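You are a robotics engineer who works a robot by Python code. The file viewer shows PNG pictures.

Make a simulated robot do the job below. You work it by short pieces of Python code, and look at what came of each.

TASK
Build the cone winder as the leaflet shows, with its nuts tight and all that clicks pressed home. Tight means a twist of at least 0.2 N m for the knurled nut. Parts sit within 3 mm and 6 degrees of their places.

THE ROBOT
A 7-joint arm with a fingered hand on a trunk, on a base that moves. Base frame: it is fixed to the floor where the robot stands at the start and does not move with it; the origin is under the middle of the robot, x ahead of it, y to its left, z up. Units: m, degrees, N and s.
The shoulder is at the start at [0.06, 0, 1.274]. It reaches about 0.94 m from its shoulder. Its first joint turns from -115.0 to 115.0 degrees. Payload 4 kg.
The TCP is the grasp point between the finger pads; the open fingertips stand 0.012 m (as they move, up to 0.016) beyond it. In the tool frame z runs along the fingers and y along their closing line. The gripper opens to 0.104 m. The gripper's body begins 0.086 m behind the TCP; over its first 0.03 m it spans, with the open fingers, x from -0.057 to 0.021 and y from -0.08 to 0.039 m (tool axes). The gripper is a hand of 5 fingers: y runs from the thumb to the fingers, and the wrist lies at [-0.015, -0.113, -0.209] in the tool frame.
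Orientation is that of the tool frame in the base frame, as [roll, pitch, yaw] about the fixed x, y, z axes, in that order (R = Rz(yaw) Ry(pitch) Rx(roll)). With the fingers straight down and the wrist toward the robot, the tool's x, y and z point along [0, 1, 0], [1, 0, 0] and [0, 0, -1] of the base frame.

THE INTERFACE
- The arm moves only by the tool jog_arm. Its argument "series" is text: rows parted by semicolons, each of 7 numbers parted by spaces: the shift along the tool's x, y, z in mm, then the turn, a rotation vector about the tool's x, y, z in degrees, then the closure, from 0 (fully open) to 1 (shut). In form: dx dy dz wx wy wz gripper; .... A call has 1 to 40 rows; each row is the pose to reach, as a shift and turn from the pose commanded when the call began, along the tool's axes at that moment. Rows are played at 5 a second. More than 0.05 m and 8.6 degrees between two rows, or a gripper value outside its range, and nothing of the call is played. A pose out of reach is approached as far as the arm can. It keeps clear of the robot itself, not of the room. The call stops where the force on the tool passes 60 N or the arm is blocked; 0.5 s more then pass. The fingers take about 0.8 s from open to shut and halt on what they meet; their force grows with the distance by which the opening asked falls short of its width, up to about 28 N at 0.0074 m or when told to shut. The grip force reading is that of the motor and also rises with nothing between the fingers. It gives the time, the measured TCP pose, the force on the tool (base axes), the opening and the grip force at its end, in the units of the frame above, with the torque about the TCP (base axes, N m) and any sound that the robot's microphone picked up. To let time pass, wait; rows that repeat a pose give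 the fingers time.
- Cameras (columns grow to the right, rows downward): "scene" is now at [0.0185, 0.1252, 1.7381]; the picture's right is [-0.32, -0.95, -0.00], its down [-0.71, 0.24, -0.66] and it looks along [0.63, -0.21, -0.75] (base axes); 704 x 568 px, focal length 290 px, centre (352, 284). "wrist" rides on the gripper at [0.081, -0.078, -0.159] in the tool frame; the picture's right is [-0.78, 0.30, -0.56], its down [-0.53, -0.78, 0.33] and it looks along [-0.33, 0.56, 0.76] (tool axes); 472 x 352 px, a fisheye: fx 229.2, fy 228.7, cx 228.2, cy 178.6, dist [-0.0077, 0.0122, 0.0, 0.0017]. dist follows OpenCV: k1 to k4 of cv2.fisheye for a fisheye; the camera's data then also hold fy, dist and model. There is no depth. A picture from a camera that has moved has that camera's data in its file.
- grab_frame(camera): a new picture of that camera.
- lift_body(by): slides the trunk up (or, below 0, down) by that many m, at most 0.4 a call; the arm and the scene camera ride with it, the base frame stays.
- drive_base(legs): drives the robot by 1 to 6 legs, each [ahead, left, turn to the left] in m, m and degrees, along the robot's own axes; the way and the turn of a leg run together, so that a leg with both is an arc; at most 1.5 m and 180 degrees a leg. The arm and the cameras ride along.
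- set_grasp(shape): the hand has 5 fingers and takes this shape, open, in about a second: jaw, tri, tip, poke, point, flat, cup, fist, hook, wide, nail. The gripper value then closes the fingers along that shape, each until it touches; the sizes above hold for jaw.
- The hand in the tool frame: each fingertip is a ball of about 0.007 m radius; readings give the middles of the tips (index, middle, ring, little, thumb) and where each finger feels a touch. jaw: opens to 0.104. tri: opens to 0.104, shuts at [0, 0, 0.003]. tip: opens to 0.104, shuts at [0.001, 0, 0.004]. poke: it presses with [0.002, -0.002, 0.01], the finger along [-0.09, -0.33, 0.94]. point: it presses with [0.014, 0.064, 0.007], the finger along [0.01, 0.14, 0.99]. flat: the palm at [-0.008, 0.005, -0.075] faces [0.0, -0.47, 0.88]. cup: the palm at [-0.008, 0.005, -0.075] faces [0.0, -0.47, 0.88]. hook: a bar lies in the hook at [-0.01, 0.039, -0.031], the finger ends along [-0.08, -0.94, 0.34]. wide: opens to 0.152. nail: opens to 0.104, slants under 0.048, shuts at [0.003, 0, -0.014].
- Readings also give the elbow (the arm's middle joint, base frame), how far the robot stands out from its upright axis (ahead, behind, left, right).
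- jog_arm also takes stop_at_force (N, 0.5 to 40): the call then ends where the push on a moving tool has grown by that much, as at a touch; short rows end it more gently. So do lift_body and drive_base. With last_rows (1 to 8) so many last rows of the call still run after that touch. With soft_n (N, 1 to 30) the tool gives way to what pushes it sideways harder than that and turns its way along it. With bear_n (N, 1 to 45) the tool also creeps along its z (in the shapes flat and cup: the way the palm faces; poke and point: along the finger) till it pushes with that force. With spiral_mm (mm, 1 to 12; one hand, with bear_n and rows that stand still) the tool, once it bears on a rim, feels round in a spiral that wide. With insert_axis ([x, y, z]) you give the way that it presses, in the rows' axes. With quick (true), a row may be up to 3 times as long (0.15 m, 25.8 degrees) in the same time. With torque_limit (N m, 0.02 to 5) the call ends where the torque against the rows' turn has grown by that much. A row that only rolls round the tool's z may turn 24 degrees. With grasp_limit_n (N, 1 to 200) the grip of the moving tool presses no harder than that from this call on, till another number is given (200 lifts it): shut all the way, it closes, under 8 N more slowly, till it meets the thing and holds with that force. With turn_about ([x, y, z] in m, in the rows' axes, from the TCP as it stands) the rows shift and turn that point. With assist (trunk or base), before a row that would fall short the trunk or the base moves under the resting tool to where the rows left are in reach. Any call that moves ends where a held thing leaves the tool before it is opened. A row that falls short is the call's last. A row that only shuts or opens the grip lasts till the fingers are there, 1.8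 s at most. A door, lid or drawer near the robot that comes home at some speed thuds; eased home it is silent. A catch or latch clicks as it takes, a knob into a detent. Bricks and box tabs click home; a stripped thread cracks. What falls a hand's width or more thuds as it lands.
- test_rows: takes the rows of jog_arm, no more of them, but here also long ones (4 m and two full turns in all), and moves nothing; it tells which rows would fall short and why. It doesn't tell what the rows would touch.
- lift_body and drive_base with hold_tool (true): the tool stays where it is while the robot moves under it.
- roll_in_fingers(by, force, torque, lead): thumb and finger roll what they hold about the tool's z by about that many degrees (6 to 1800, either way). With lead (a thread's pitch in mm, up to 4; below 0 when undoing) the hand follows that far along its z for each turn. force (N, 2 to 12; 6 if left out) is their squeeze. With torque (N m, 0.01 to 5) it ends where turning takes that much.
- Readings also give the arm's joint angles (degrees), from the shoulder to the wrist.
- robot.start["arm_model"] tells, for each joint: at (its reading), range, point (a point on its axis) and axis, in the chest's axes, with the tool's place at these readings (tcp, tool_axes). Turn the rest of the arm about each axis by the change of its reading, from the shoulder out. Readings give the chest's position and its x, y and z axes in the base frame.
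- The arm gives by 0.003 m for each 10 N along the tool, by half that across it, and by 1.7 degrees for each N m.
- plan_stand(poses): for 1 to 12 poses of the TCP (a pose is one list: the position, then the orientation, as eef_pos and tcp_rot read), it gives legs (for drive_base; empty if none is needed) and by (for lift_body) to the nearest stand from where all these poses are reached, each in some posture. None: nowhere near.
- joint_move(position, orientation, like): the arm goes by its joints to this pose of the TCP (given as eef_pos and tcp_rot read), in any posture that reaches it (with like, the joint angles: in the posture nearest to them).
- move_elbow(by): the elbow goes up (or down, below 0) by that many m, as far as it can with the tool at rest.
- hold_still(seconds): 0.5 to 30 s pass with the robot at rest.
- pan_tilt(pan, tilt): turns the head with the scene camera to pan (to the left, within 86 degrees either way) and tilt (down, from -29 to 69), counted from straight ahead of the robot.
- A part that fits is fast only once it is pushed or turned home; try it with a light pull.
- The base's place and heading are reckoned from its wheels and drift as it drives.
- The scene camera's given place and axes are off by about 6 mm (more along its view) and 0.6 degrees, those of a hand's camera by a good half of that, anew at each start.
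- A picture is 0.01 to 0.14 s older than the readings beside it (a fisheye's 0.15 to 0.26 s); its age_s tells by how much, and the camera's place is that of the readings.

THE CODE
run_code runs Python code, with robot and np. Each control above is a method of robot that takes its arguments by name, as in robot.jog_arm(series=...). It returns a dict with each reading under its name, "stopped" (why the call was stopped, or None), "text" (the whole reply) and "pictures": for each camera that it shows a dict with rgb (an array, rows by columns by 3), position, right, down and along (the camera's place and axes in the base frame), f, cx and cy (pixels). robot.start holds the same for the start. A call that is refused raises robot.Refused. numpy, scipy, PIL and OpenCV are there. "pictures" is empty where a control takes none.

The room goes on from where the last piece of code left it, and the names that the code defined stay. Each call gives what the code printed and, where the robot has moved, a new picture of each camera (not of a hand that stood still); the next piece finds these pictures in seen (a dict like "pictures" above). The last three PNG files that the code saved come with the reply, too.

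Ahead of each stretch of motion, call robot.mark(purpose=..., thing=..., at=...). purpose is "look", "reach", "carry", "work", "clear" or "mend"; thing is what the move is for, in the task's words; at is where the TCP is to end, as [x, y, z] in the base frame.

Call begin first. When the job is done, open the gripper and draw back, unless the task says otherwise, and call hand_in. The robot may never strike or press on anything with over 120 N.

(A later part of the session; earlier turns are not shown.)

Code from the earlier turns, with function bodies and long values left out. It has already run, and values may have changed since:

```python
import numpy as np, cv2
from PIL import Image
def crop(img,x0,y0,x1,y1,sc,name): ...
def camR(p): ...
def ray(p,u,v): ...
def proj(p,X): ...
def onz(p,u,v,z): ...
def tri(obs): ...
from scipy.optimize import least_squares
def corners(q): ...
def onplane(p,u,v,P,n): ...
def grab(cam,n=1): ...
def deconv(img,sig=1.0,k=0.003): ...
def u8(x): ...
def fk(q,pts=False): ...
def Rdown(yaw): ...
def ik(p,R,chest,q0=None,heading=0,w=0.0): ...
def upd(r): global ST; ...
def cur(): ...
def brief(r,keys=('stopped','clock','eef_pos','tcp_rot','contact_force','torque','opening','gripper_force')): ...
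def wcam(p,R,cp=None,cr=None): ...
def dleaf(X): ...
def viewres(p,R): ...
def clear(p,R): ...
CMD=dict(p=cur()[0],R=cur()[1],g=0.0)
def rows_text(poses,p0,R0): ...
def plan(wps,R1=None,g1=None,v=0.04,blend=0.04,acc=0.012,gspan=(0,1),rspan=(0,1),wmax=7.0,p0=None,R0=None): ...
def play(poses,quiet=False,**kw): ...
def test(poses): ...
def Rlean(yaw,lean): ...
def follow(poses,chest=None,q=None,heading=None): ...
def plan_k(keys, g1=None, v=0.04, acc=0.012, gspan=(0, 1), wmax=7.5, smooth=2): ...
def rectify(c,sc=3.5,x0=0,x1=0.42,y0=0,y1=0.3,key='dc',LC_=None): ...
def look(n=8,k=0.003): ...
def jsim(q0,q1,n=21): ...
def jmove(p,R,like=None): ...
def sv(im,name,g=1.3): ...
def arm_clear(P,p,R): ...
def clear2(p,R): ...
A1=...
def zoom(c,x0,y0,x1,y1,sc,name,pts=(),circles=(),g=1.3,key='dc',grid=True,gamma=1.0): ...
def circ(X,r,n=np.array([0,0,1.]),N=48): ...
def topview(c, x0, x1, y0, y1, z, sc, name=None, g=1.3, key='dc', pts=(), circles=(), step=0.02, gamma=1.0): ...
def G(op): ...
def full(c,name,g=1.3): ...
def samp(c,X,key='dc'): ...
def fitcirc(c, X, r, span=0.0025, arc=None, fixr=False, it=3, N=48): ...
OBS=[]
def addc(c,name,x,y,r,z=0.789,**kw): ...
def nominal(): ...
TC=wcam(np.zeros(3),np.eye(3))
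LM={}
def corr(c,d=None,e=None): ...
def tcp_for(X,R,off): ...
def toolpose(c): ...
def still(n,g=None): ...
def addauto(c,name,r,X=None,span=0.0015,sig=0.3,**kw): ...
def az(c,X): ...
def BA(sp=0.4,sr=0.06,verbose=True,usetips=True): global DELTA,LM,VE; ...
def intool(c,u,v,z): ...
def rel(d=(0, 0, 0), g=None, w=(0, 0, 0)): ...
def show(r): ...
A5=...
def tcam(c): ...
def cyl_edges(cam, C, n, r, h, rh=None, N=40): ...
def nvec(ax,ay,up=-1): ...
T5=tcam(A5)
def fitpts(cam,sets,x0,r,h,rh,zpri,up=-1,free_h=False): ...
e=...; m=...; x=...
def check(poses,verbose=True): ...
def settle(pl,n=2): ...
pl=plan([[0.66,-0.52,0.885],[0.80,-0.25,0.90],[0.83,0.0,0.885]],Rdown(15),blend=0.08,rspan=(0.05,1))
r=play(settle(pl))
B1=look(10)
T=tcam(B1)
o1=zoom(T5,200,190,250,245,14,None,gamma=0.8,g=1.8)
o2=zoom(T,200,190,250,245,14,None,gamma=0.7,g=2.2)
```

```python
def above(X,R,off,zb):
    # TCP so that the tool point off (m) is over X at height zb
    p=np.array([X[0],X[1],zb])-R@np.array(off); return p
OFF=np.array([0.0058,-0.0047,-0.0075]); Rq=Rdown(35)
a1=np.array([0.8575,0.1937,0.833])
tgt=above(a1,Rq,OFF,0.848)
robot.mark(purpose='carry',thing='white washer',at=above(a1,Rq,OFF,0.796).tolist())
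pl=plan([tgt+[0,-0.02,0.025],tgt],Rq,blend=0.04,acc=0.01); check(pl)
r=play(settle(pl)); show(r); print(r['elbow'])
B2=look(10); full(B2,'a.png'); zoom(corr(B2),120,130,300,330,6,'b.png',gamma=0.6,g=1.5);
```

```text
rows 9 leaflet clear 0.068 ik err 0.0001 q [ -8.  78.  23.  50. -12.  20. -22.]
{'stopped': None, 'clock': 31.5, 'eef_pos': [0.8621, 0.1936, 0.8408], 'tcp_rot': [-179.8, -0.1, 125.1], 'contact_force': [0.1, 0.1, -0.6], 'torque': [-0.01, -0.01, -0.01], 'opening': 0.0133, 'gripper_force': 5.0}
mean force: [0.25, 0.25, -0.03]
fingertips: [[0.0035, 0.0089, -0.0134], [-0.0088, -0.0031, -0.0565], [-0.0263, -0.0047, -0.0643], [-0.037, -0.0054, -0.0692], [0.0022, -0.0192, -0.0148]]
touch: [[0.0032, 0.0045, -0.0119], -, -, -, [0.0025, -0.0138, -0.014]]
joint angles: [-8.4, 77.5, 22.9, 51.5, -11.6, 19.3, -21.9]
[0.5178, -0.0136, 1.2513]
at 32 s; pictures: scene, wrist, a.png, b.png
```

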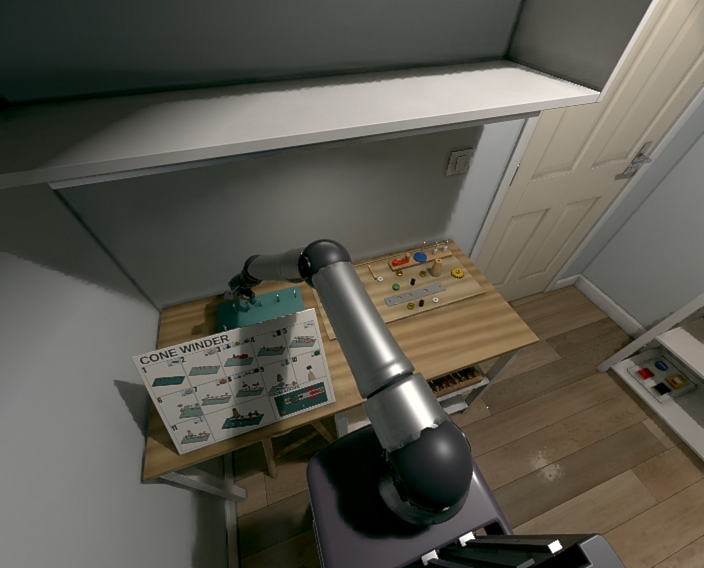

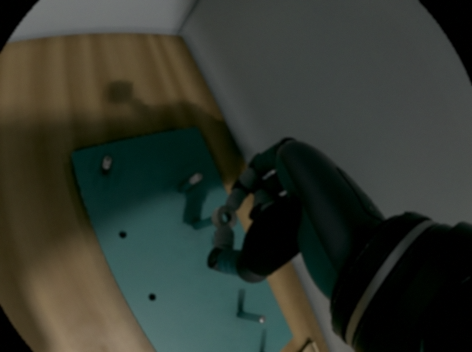

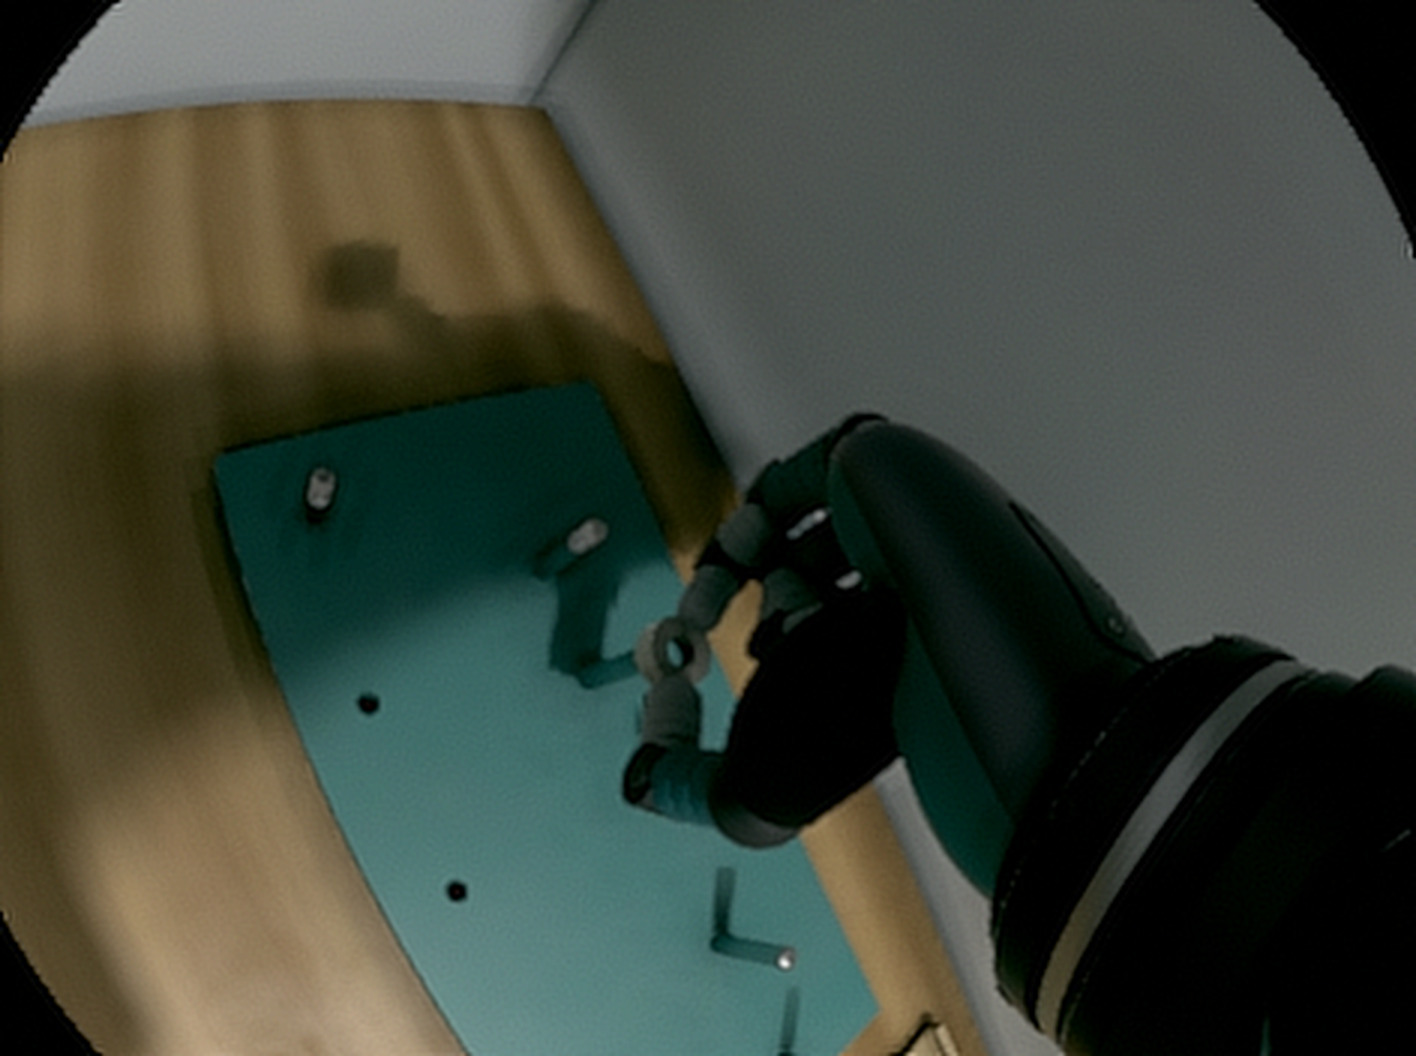

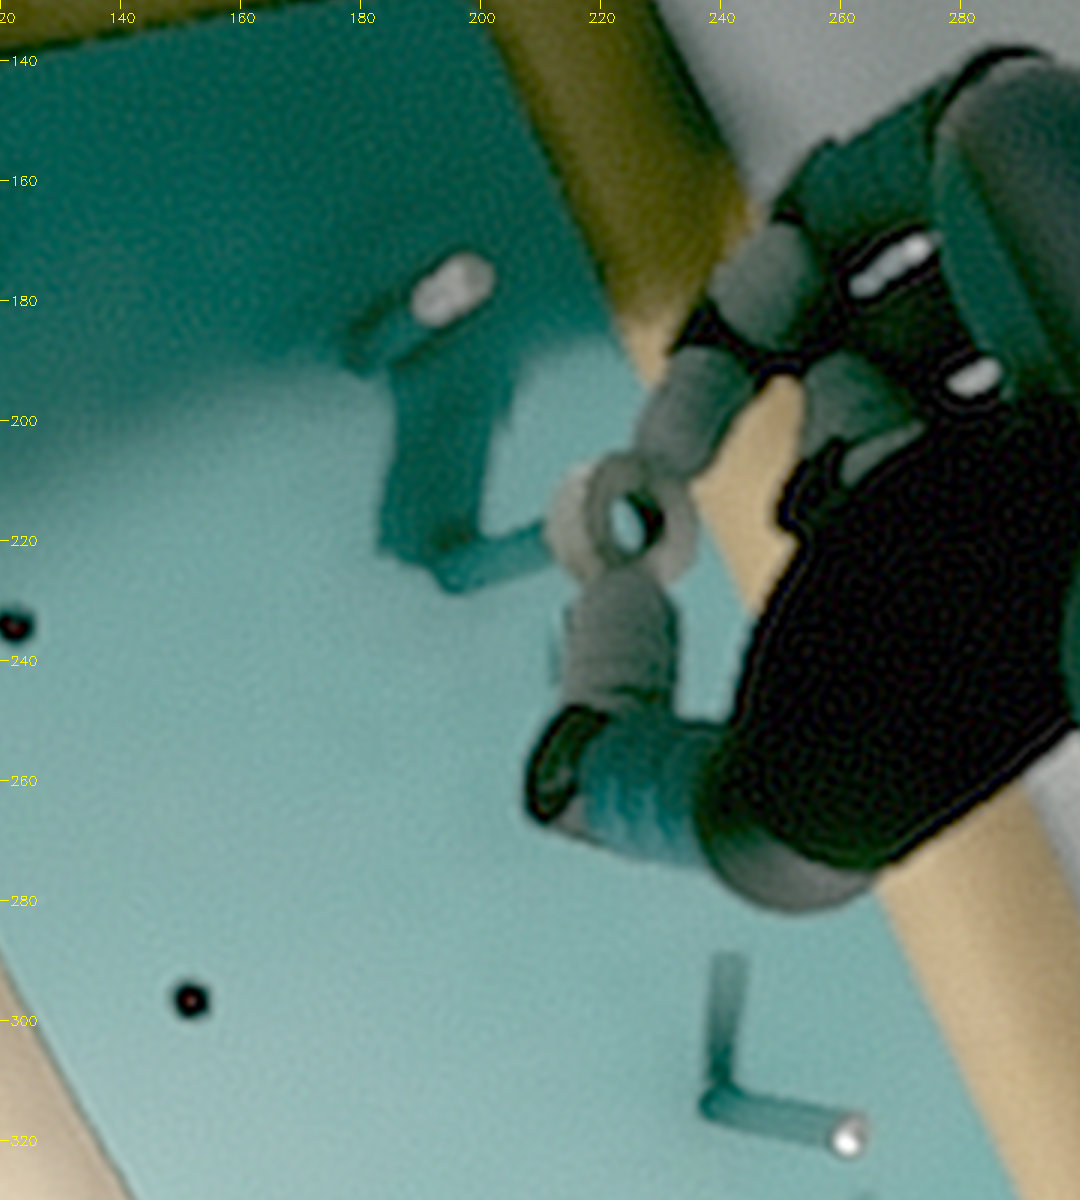

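```python
def fitline(c,A,B,span=0.003,N=25):
    A=np.array(A,float);B=np.array(B,float); d=(B-A)/np.linalg.norm(B-A); n=np.array([-d[1],d[0],0]); P=A+np.linspace(0,1,N)[:,None]*(B-A)
    rr=np.linspace(-span,span,61); I=samp(c,P[:,None,:]+rr[None,:,None]*n); g=np.linalg.norm(np.gradient(I,axis=1),axis=2); j=g[:,1:-1].argmax(1)+1
    t=np.linspace(0,1,N); o=least_squares(lambda q:(q[0]+q[1]*t-rr[j]*1e3),[0,0],loss='cauchy',f_scale=0.2); return A+n*o.x[0]*1e-3,B+n*(o.x[0]+o.x[1])*1e-3
def isect(l1,l2):
    a,b=l1;c_,d=l2; t=np.linalg.solve(np.stack([(b-a)[:2],(c_-d)[:2]],1),(c_-a)[:2]); return a+(b-a)*t[0]
PC=dict(cBL=np.array([.9197,.296,.795]),cBR=np.array([.899,-.001,.795]),cFR=np.array([.7497,.0103,.795]),cFL=np.array([.7718,.3058,.795]))
ADJ=dict(cBL=('cBR','cFL'),cBR=('cBL','cFR'),cFR=('cBR','cFL'),cFL=('cBL','cFR'))
def addcorner(c,name,sig=0.4,L=0.035):
    cc=corr(c); X=LM.get(name,PC[name]); ls=[]
    for a in ADJ[name]:
        d=LM.get(a,PC[a])-X; d[2]=0; d/=np.linalg.norm(d); ls.append(fitline(cc,X+d*0.003,X+d*L))
    Y=isect(*ls); uv=proj(cc,Y); OBS[:]=[o for o in OBS if not(o[0] is c and o[1]==name)]; OBS.append((c,name,uv[0],uv[1],sig)); print(name,((Y-X)*1e3).round(1)[:2],end=' | ')
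def addpx(c,name,u,v,sig=0.4): OBS[:]=[o for o in OBS if not(o[0] is c and o[1]==name)]; OBS.append((c,name,u,v,sig))
for c in (B1,B2):
    addauto(c,'h1',3,X=np.array([.788,.2183,.795]),span=.002); addauto(c,'h2',3,X=np.array([.7837,.157,.795]),span=.002)
    for n in (('cBL','cBR','cFL','cFR') if c is B1 else ('cBL','cBR','cFL')): addcorner(c,n)
    print()
addpx(B1,'a3top',152.2,157.7); addpx(B2,'a3top',261.5,319.2); addpx(B1,'a2top',117.2,112.8); addpx(B1,'a1top',98.4,88.6)
addpx(B1,'s1top',83.7,64.7); addpx(B2,'s1top',198.1,176.1); addpx(B1,'s3top',22.8,74); addpx(B1,'s2top',191.2,200.2)
addpx(B1,'a1foot',95,106.6); addpx(B2,'a1foot',196.3,225.3,0.6); addpx(B1,'a3foot',143.6,170.3); addpx(B2,'a3foot',239.3,313.8)
zoom(corr(B2),90,145,130,185,14,'a.png',gamma=0.6,g=1.5); zoom(corr(B1),185,265,325,352,9,'b.png',gamma=0.8);
BA(verbose=['h1','h2','cBL','cBR','cFL','a3top','s1top','a1foot','a3foot'])
```

```text
h1 [0.3 0.3] 3.13 0.07 | h2 [-0.   0.2] 2.98 0.08 | cBL [-0.1 -0.9] | cBR [0.7 0. ] | cFL [0.5 0.2] | cFR [ 0.4 -0.4] | 
h1 [-1.2  3.6] 3.0 0.07 | h2 [-1.7  3.4] 2.66 0.11 | cBL [-1.4  2.8] | cBR [-2.4  3.1] | cFL [-2.3  2.9] | 
delta [ 1.94  2.25 -2.2   0.04 -0.12 -0.25] +- [0.66 0.69 1.36 0.18 0.19 0.18] rms 0.18 tips [-0.02 -0.01]
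view err [[ 0.06  0.3   3.92  0.01 -0.   -0.02]
 [ 0.12 -0.12 -0.03 -0.   -0.01 -0.04]
 [-0.27  0.06  0.11  0.03  0.02  0.01]
 [ 0.27 -0.06 -0.11 -0.02 -0.01  0.01]]
a1foot [859.1 196.7 790.4] [1.6 0.8 2.5] 0.58 2
a3foot [850.9  87.7 791.7] [1.4 0.8 2.2] 0.29 2
a3top [850.4  87.6 829. ] [1.3 0.8 1.9] 0.18 2
cBL [921.7 300.9 789.8] [2.5 1.6 3. ] 0.15 2
cBR [900.1  -1.  792.4] [1.7 1.3 2.4] 0.31 2
cFL [769.8 309.3 792.4] [1.3 1.6 3.1] 0.64 2
h1 [787.6 221.6 790.8] [1.2 0.7 2.2] 0.01 2
h2 [782.9 158.8 791.3] [1.1 0.6 2. ] 0.1 2
s1top [862.4 237.2 831.6] [1.6 0.8 2.2] 0.12 2
at 32 s; pictures: a.png, b.png
```

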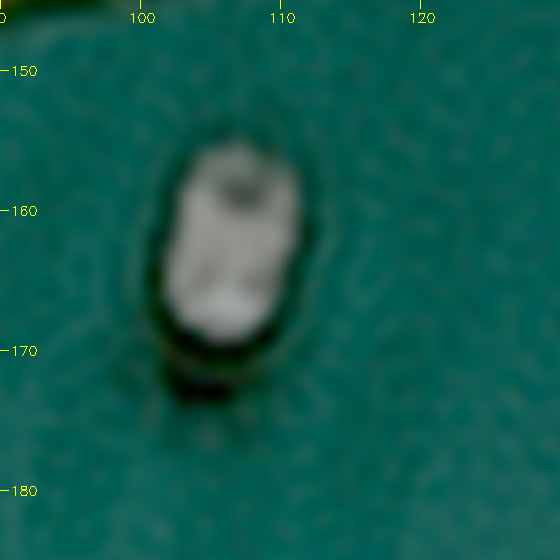

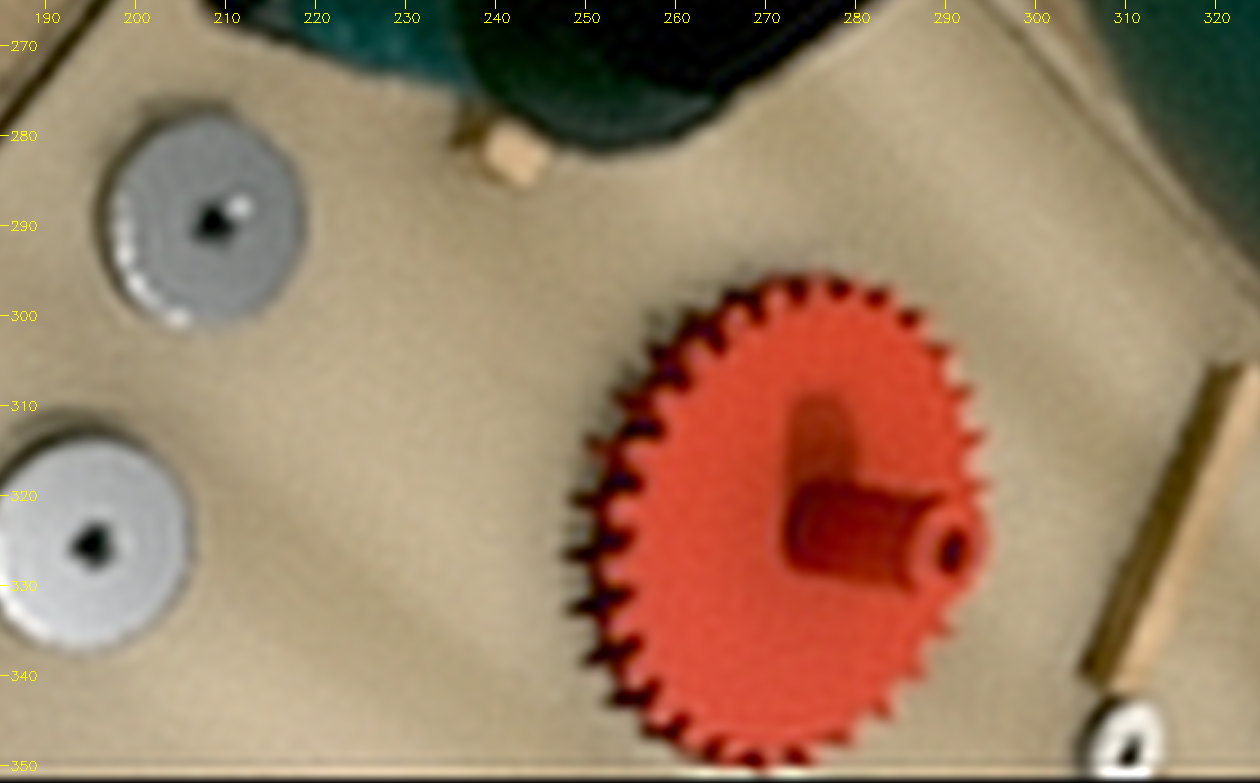

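```python
addpx(B2,'s3top',107.2,158.6); addpx(B1,'sw1',208.9,289.8); addpx(B1,'sw2',195.3,325.5); addpx(B1,'red',290.5,326); addpx(B1,'ww1',310.5,348.4,0.6)
for i,o in enumerate(OBS):
    if o[0] is A1 and o[1] in('sw1','sw2','ww1'): OBS[i]=(*o[:4],0.7)
BA(verbose=['h1','h2','cBL','cBR','cFL','a3top','s1top','s3top','a1foot','a3foot','sw1','sw2','red','ww1','ww2','bh3','bh4'])
c=corr(B1,None,VE[id(B1)])
for n,z in (('a1top',LM['a3top'][2]),('a2top',LM['a3top'][2]),('s2top',LM['s1top'][2])):
    o=[o for o in OBS if o[1]==n][0]; LM[n]=onz(c,o[2],o[3],z); print(n,LM[n])
print(toolpose(B2)[0],CMD['p'])
T=tcam(B2)
x,m,e=fitpts(T,dict(top=[(224,205.3),(219,208.5),(217.3,214),(218.5,220),(221,224),(236.3,218),(235,223.5),(232,227)],bot=[(210.8,217),(212,211.5),(212.3,223),(215.5,227)],hole=[(221.5,216),(225,211.5),(230.5,217),(226.5,222.5)]),[4,-4,-15,0,0],0.010,0.007,0.004,(-14.5,0.7),free_h=True); print(x,e)
o1=zoom(T,200,190,250,245,14,None,gamma=0.7,g=2); o2=zoom(T,200,190,250,245,14,None,circles=list(m.values()),gamma=0.7,g=2); Image.fromarray(np.hstack([o1,o2])).save('a.png')
```

```text
delta [ 2.36  2.08 -2.18 -0.   -0.22 -0.02] +- [0.63 0.66 1.35 0.17 0.18 0.1 ] rms 0.16 tips [ 0.01 -0.  ]
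view err [[ 0.08  0.29  3.93  0.01 -0.   -0.02]
 [ 0.15 -0.12 -0.03 -0.   -0.01 -0.04]
 [-0.54  0.07 -0.06  0.03  0.05  0.  ]
 [ 0.41 -0.05 -0.02 -0.02 -0.03  0.01]]
a1foot [859.1 196.9 790.9] [1.6 0.8 2.4] 0.52 2
a3foot [850.6  88.  791.7] [1.4 0.8 2.1] 0.27 2
a3top [850.2  87.8 829. ] [1.3 0.7 1.9] 0.2 2
bh3 [ 692.1 -372.8  791.3] [0.5 1.1 1.2] 0.02 2
bh4 [ 688.6 -438.7  791. ] [0.5 0.9 1.3] 0.09 4
cBL [921.8 300.8 790.5] [2.4 1.5 2.9] 0.08 2
cBR [899.5  -0.8 792. ] [1.7 1.3 2.4] 0.32 2
cFL [770.1 309.4 793.7] [1.3 1.6 3. ] 0.65 2
h1 [787.6 222.  791.5] [1.2 0.7 2.2] 0.01 2
h2 [782.8 159.3 791.7] [1.1 0.6 2. ] 0.11 2
red [ 810.5 -191.8  826.6] [1.3 1.6 2.4] 0.15 2
s1top [862.5 237.3 832.1] [1.6 0.8 2.1] 0.06 2
s3top [796.9 284.  816.4] [1.3 1.2 2.6] 0.12 2
sw1 [794.7 -69.1 792.4] [1.3 1.4 3. ] 0.05 2
sw2 [747.6 -81.  792.4] [1.  1.4 2.9] 0.13 2
ww1 [ 808.5 -306.7  793.6] [1.7 2.4 3.1] 0.18 2
ww2 [ 636.6 -449.6  793.6] [0.5 0.9 1.4] 0.32 4
a1top [0.8581 0.1956 0.829 ]
a2top [0.8559 0.1544 0.829 ]
s2top [0.8472 0.0256 0.8321]
[0.8608 0.1946 0.8392] [0.8647 0.1916 0.8405]
[  4.6273  -4.8586 -14.1646  -7.8621   6.8525   7.2825] 3.6039919513440046
at 32 s; pictures: a.png
```

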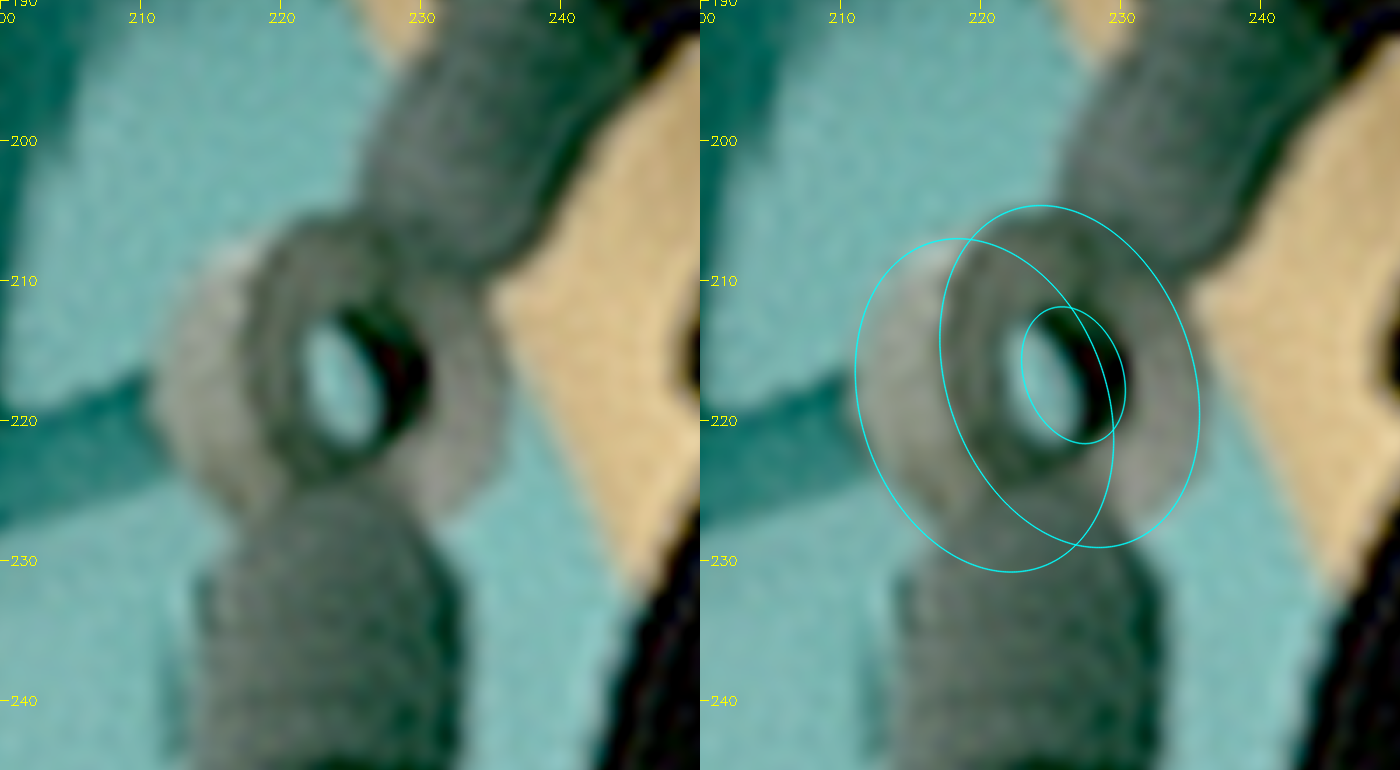

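```python
def sync(c=None):
    if c is None: CMD['p'],CMD['R']=cur()
    else: CMD['p'],CMD['R']=toolpose(c)
def line(p1,R1=None,step=0.005,g=None,p0=None):
    p0=CMD['p'] if p0 is None else p0; R1=CMD['R'] if R1 is None else R1; n=max(1,int(np.ceil(np.linalg.norm(p1-p0)/step)))
    return [(p0+(p1-p0)*k/n,R1,CMD['g'] if g is None else g) for k in range(1,n+1)]
ZP=0.792
POST=dict(a1=np.array([0.8585,0.1961]),a2=np.array([0.8555,0.1542]),a3=np.array([0.8504,0.0879]),s1=np.array([0.8622,0.2368]),s2=np.array([0.8468,0.0256]),s3=np.array([0.7969,0.284]))
sync(B2); OFF=np.array([0.0053,-0.0052,-0.007])
p1=above(POST['a1'],Rq,OFF,0.840); p2=above(POST['a1'],Rq,OFF,ZP-0.001); print(CMD['p'],p1)
r=play(line(p1,Rq,0.004)+line(p2,Rq,0.005,p0=p1),stop_at_force=3); show(r)
B3=look(6); zoom(corr(B3),150,150,290,300,7,'a.png',gamma=0.6,g=1.8); print(toolpose(B3)[0])
```

```text
[0.8608 0.1946 0.8392] [0.8658 0.1947 0.833 ]
{'stopped': "stopped in row 6: the force on the tool changed by as much as was asked; the commanded pose now lies on the row's line, as far along as the tool got", 'clock': 33.3, 'eef_pos': [0.8676, 0.1932, 0.8249], 'tcp_rot': [-179.7, -0.1, 125.1], 'contact_force': [-1.0, 0.1, -0.2], 'torque': [0.0, 0.02, 0.01], 'opening': 0.0133, 'gripper_force': 4.7}
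fingertips: [[0.0042, 0.0087, -0.0147], [-0.0088, -0.0031, -0.0565], [-0.0263, -0.0047, -0.0643], [-0.037, -0.0054, -0.0692], [0.0019, -0.0189, -0.0148]]
touch: [[0.0036, 0.0041, -0.0144], -, -, -, [0.0022, -0.0145, -0.0137]]
joint angles: [-8.6, 80.4, 23.4, 48.1, -11.7, 19.9, -22.9]
stopped in row 6: the force on the tool changed by as much as was asked; the commanded pose now lies on the row's line, as far along as the tool got
[0.8666 0.1943 0.8244]
at 33 s; pictures: scene, wrist, a.png
```

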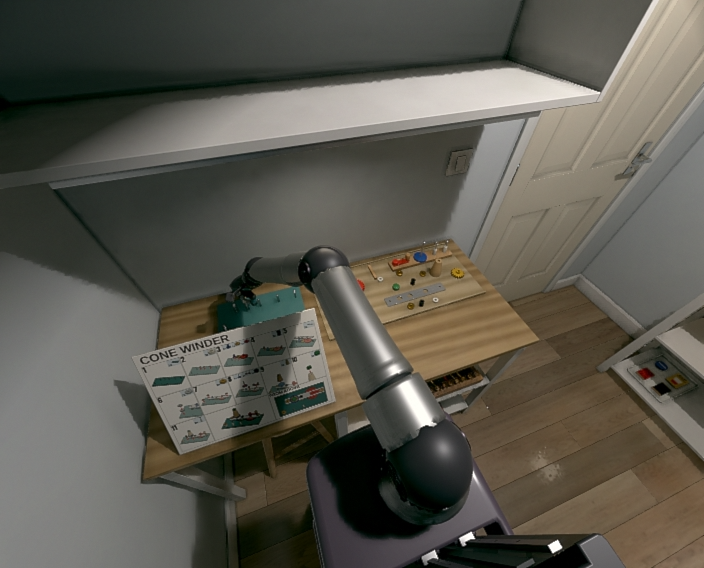

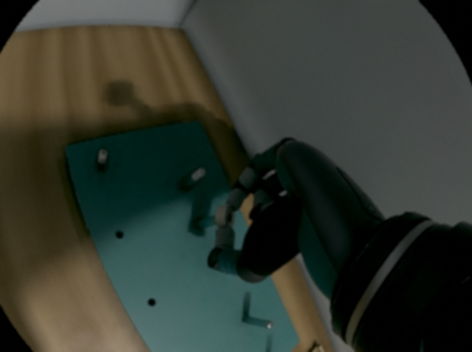

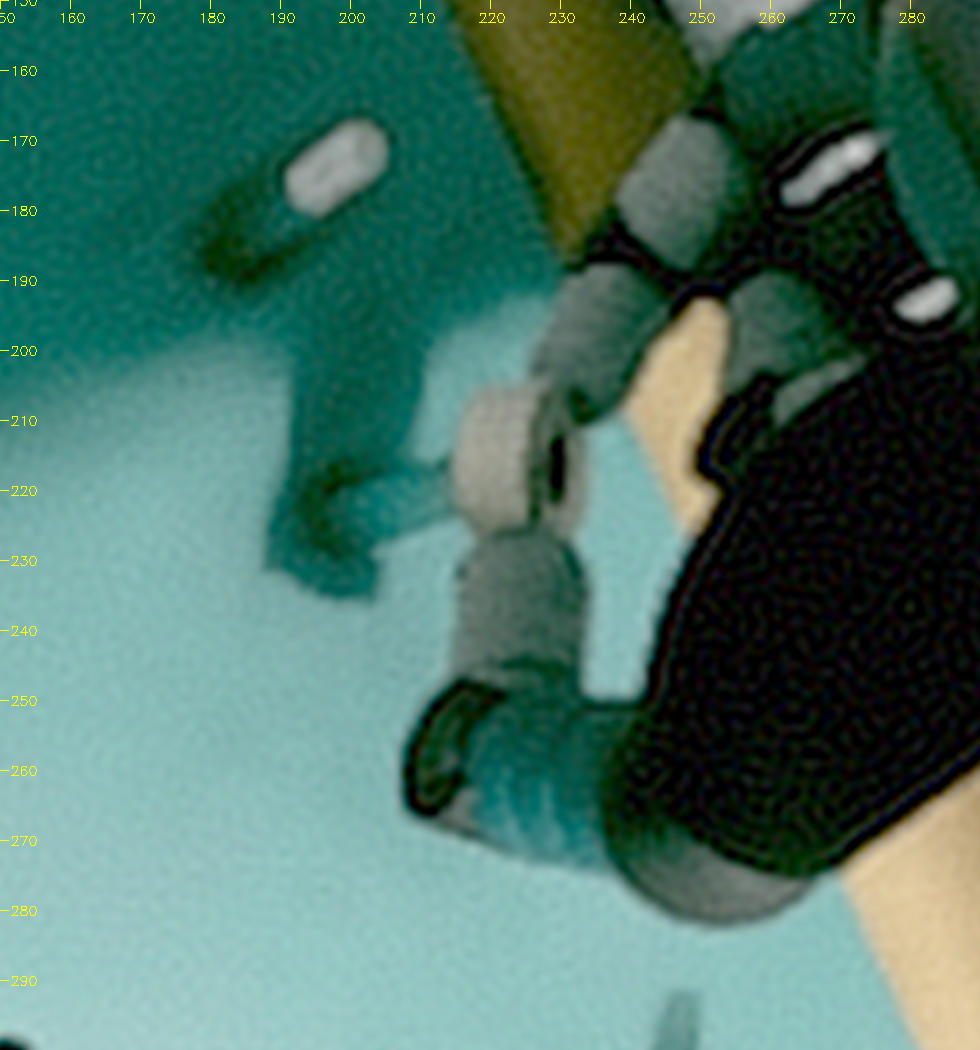

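```python
addauto(B3,'h1',3); addauto(B3,'h2',3); addcorner(B3,'cBL'); addcorner(B3,'cFL'); addpx(B3,'s1top',201.3,171.2)
zoom(corr(B3),230,300,300,345,12,'b.png',gamma=0.6,g=1.8)
BA(verbose=['h1','h2','a3top','s1top','a1foot'])
c=corr(B3,None,VE[id(B3)]); p,R=toolpose(B3)
P1=np.r_[POST['a1'],0]; print(R.T@(P1+[0,0,0.832]-p))
T=tcam(B3)
x,m,e=fitpts(T,dict(top=[(228.5,205),(226,210),(225.3,217),(226.2,224),(233.7,215),(233.2,222),(231,226)],bot=[(214.3,216),(215.3,210),(218,205.5),(215.3,222),(217.5,226)]),[2,-4,-15,-35,0],0.010,0.007,0.0045,(-14.5,0.7),free_h=True); print(x,e)
mw=[p+v@R.T for v in m.values()]
o1=zoom(c,185,190,250,245,12,None,gamma=0.7,g=2); o2=zoom(corr(B3),185,190,250,245,12,None,circles=mw+[circ(P1+[0,0,z],0.003) for z in (0.792,0.81,0.832)],gamma=0.7,g=2); Image.fromarray(np.hstack([o1,o2])).save('a.png')
```

```text
h1 [-0.   0.3] 3.24 0.11 | h2 [-0.1  0.2] 2.89 0.13 | cBL [1.  1.7] | cFL [0.  2.5] | delta [ 2.52  2.23 -2.29  0.04 -0.27 -0.  ] +- [0.63 0.65 1.36 0.16 0.18 0.1 ] rms 0.19 tips [ 0.03 -0.02]
view err [[ 0.17 -0.11 -0.06 -0.   -0.01 -0.04]
 [-0.53  0.14  0.04  0.05  0.04  0.  ]
 [ 0.33  0.06  0.34  0.01 -0.03  0.01]
 [ 0.06 -0.18 -0.48 -0.03  0.    0.  ]]
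a1foot [858.9 197.2 791.4] [1.5 0.8 2.4] 0.52 2
a3top [850.1  88.  829.3] [1.2 0.7 1.8] 0.2 2
h1 [787.4 222.  792.3] [1.1 0.5 2.1] 0.16 3
h2 [782.7 159.5 792.2] [1.  0.5 1.9] 0.14 3
s1top [862.2 237.3 832.9] [1.5 0.6 2. ] 0.15 3
[ 0.0062 -0.0056 -0.0076]
[  2.3901  -2.5277 -14.3871 -38.4545   4.2055   8.6955] 1.7102964028437517
at 33 s; pictures: b.png, a.png
```

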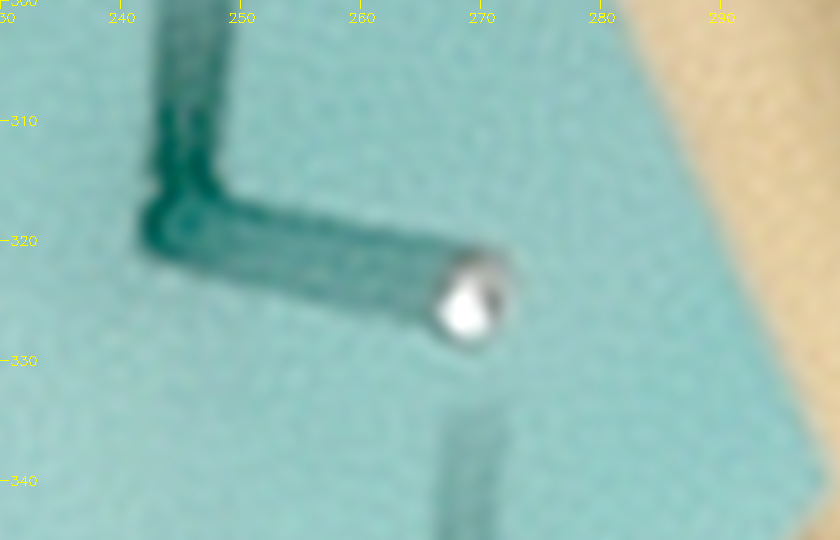

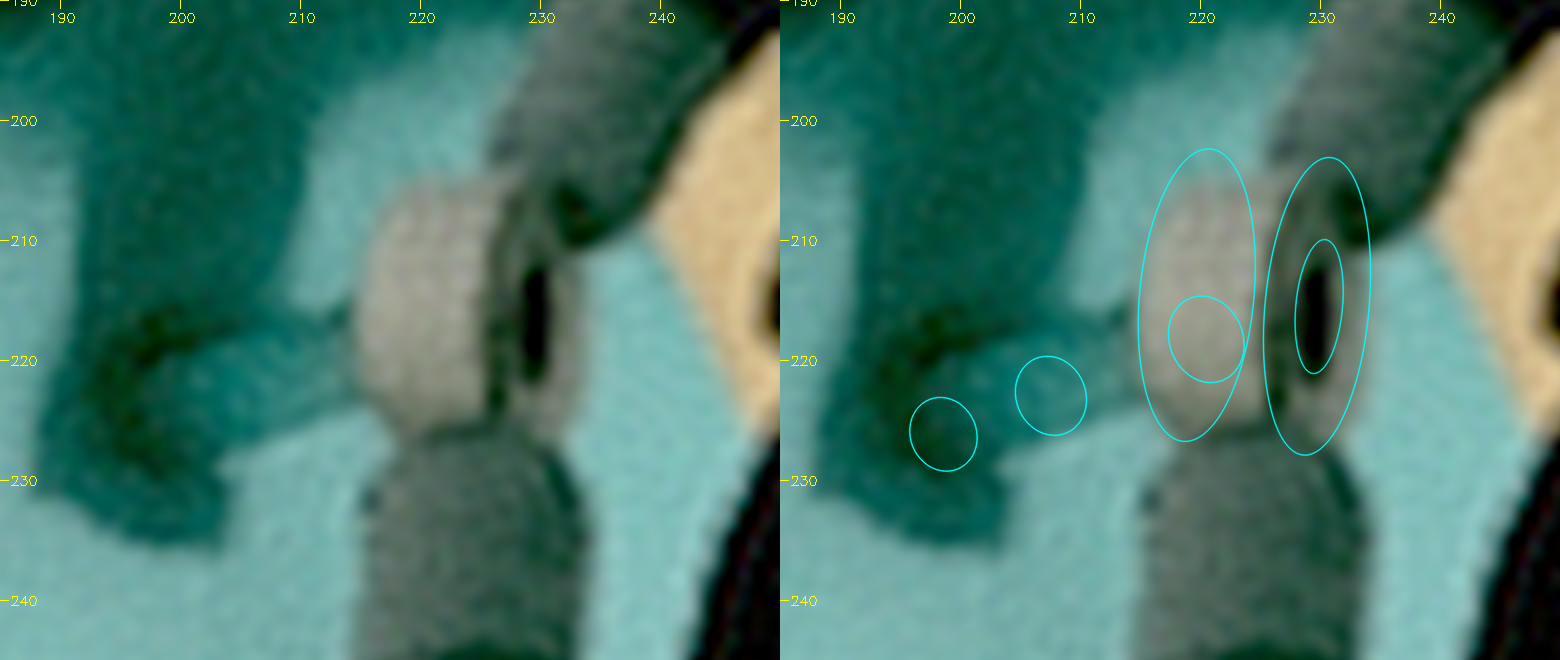

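```python
sync(B3)
spot=np.array([0.78,0.075])
low=np.array([0.003,-0.005,-0.0055])
robot.mark(purpose='mend',thing='white washer',at=above(spot,Rq,low,ZP).tolist())
pa=above(spot,Rq,low,ZP+0.012)
pl=plan([CMD['p']+[0,0,0.022],[0.80,0.12,0.848],pa+[0,0,0.02],pa],Rq,blend=0.03,acc=0.01); check(pl)
r=play(pl); print(r['elbow'])
r=play(line(above(spot,Rq,low,ZP-0.003),Rq,0.002),stop_at_force=1.5); show(r)
B4=look(6); zoom(corr(B4),185,170,270,280,9,'a.png',gamma=0.6,g=1.8); print(toolpose(B4)[0])
```

```text
rows 8 leaflet clear 0.031 ik err 0.0000 q [ 11.  74.  29.  77. -16.   4. -32.]
{'stopped': None, 'clock': 35.3, 'eef_pos': [0.7854, 0.0755, 0.7999], 'tcp_rot': [-179.9, 0.1, 124.8], 'contact_force': [0.8, -0.1, -0.9], 'torque': [-0.01, 0.0, 0.0], 'opening': 0.0133, 'gripper_force': 5.1}
[0.5056, -0.1226, 1.2779]
{'stopped': "stopped in row 7: the force on the tool changed by as much as was asked; the commanded pose now lies on the row's line, as far along as the tool got", 'clock': 37.3, 'eef_pos': [0.7859, 0.0759, 0.7911], 'tcp_rot': [-179.9, 0.2, 124.8], 'contact_force': [-0.3, -0.8, 0.4], 'torque': [-0.01, 0.03, -0.01], 'opening': 0.0134, 'gripper_force': 5.4}
fingertips: [[0.0042, 0.0087, -0.0147], [-0.0088, -0.0031, -0.0565], [-0.0263, -0.0047, -0.0643], [-0.037, -0.0054, -0.0692], [0.0019, -0.0189, -0.0148]]
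touch: [[0.0044, 0.0045, -0.013], -, -, -, [0.0024, -0.0139, -0.016]]
joint angles: [9.7, 74.4, 27.9, 76.2, -15.5, 3.7, -31.2]
stopped in row 7: the force on the tool changed by as much as was asked; the commanded pose now lies on the row's line, as far along as the tool got
[0.7852 0.0747 0.7899]
at 37 s; pictures: scene, wrist, a.png
```

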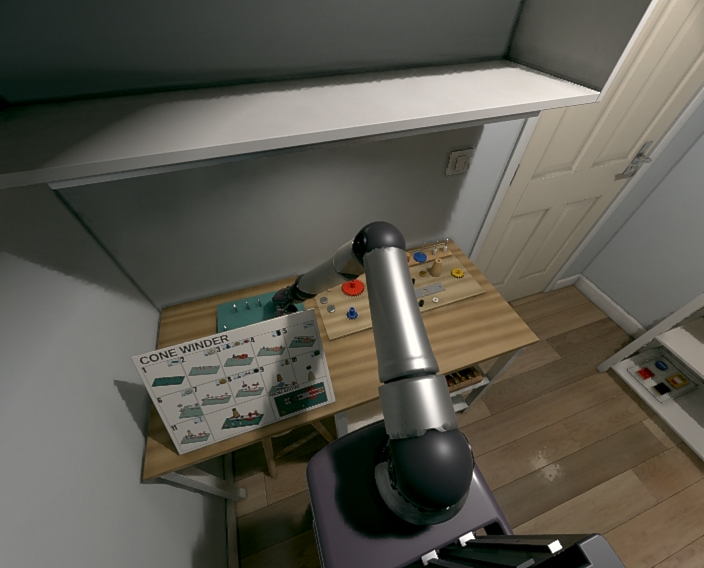

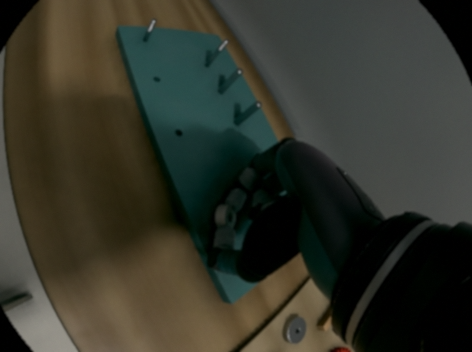

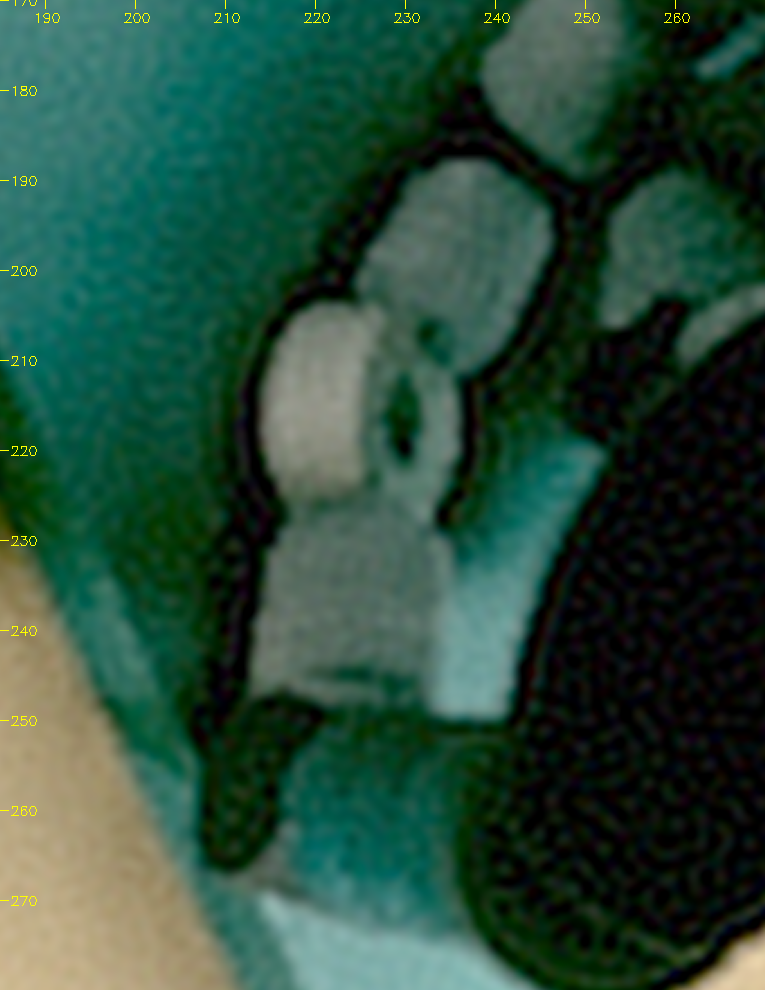

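```python
r=play([rel((k,0,0)) for k in (0.7,1.4,2,2.5,3,3,3,3)],bear_n=2.5); show(r)
B5=look(6); zoom(corr(B5),185,170,270,280,9,'a.png',gamma=0.6,g=1.8); print(toolpose(B5)[0])
```

```text
{'stopped': None, 'clock': 39.0, 'eef_pos': [0.7839, 0.0778, 0.7896], 'tcp_rot': [-179.9, 0.2, 124.8], 'contact_force': [0.0, 0.1, 0.9], 'torque': [0.0, 0.0, 0.02], 'opening': 0.0136, 'gripper_force': 4.6}
mean force: [-0.19, -0.19, 1.44]
fingertips: [[0.0042, 0.0087, -0.0147], [-0.0088, -0.0031, -0.0565], [-0.0263, -0.0047, -0.0643], [-0.037, -0.0054, -0.0692], [0.0019, -0.0189, -0.0148]]
touch: [[0.003, 0.0044, -0.0125], -, -, -, [0.0018, -0.0136, -0.0147]]
joint angles: [9.4, 74.5, 27.7, 76.4, -15.4, 3.3, -31.1]
[0.784  0.0783 0.7878]
at 39 s; pictures: scene, wrist, a.png
```

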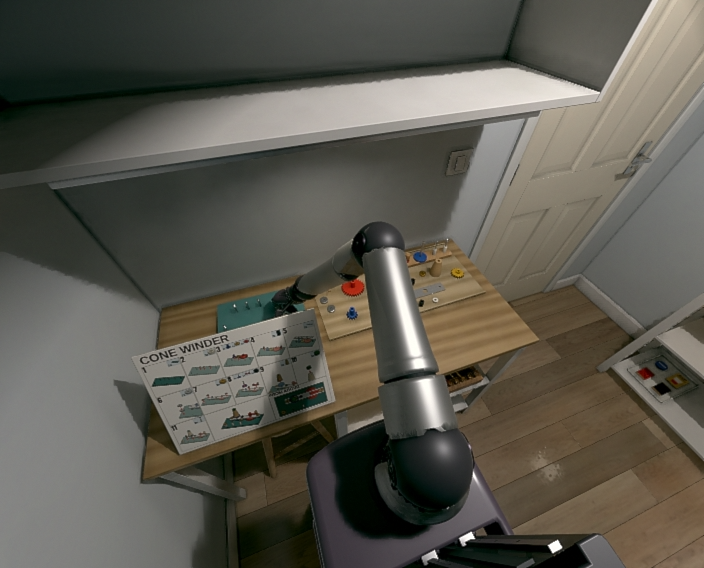

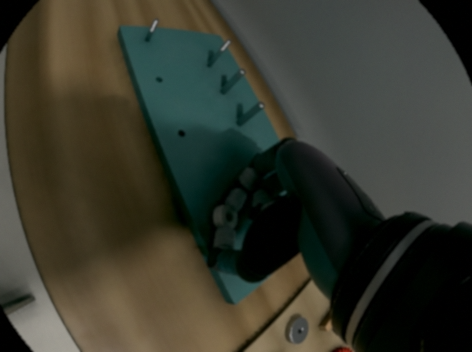

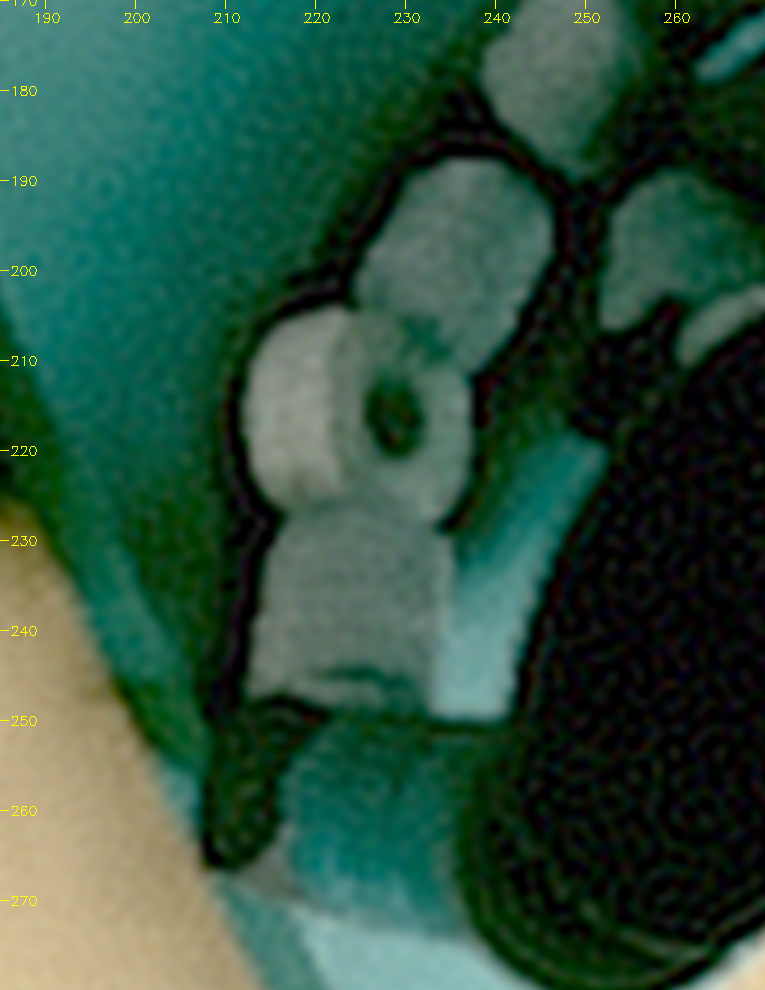

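```python
r=play(still(1,G(0.022))+still(7,G(0.032)),bear_n=2.5); show(r)
B6=look(8); zoom(corr(B6),185,170,270,280,9,'a.png',gamma=0.6,g=1.8); print(toolpose(B6)[0]); full(B6,'b.png',1.8)
```

```text
{'stopped': None, 'clock': 41.5, 'eef_pos': [0.7836, 0.0781, 0.7895], 'tcp_rot': [179.9, 0.0, 124.7], 'contact_force': [-0.6, -0.9, 5.1], 'torque': [0.07, -0.05, -0.01], 'opening': 0.0328, 'gripper_force': 0.1}
mean force: [-0.36, -0.03, 2.18]
fingertips: [[0.0018, 0.0228, -0.0138], [-0.0086, -0.004, -0.0474], [-0.0249, -0.0071, -0.0548], [-0.0359, -0.008, -0.0623], [0.0023, -0.0238, -0.015]]
touch: [[0.0059, 0.0195, -0.0073], -, -, -, [0.0016, -0.0241, -0.0075]]
joint angles: [9.5, 74.6, 27.8, 76.5, -15.5, 3.2, -31.1]
[0.7839 0.0783 0.789 ]
at 42 s; pictures: scene, wrist, a.png, b.png
```

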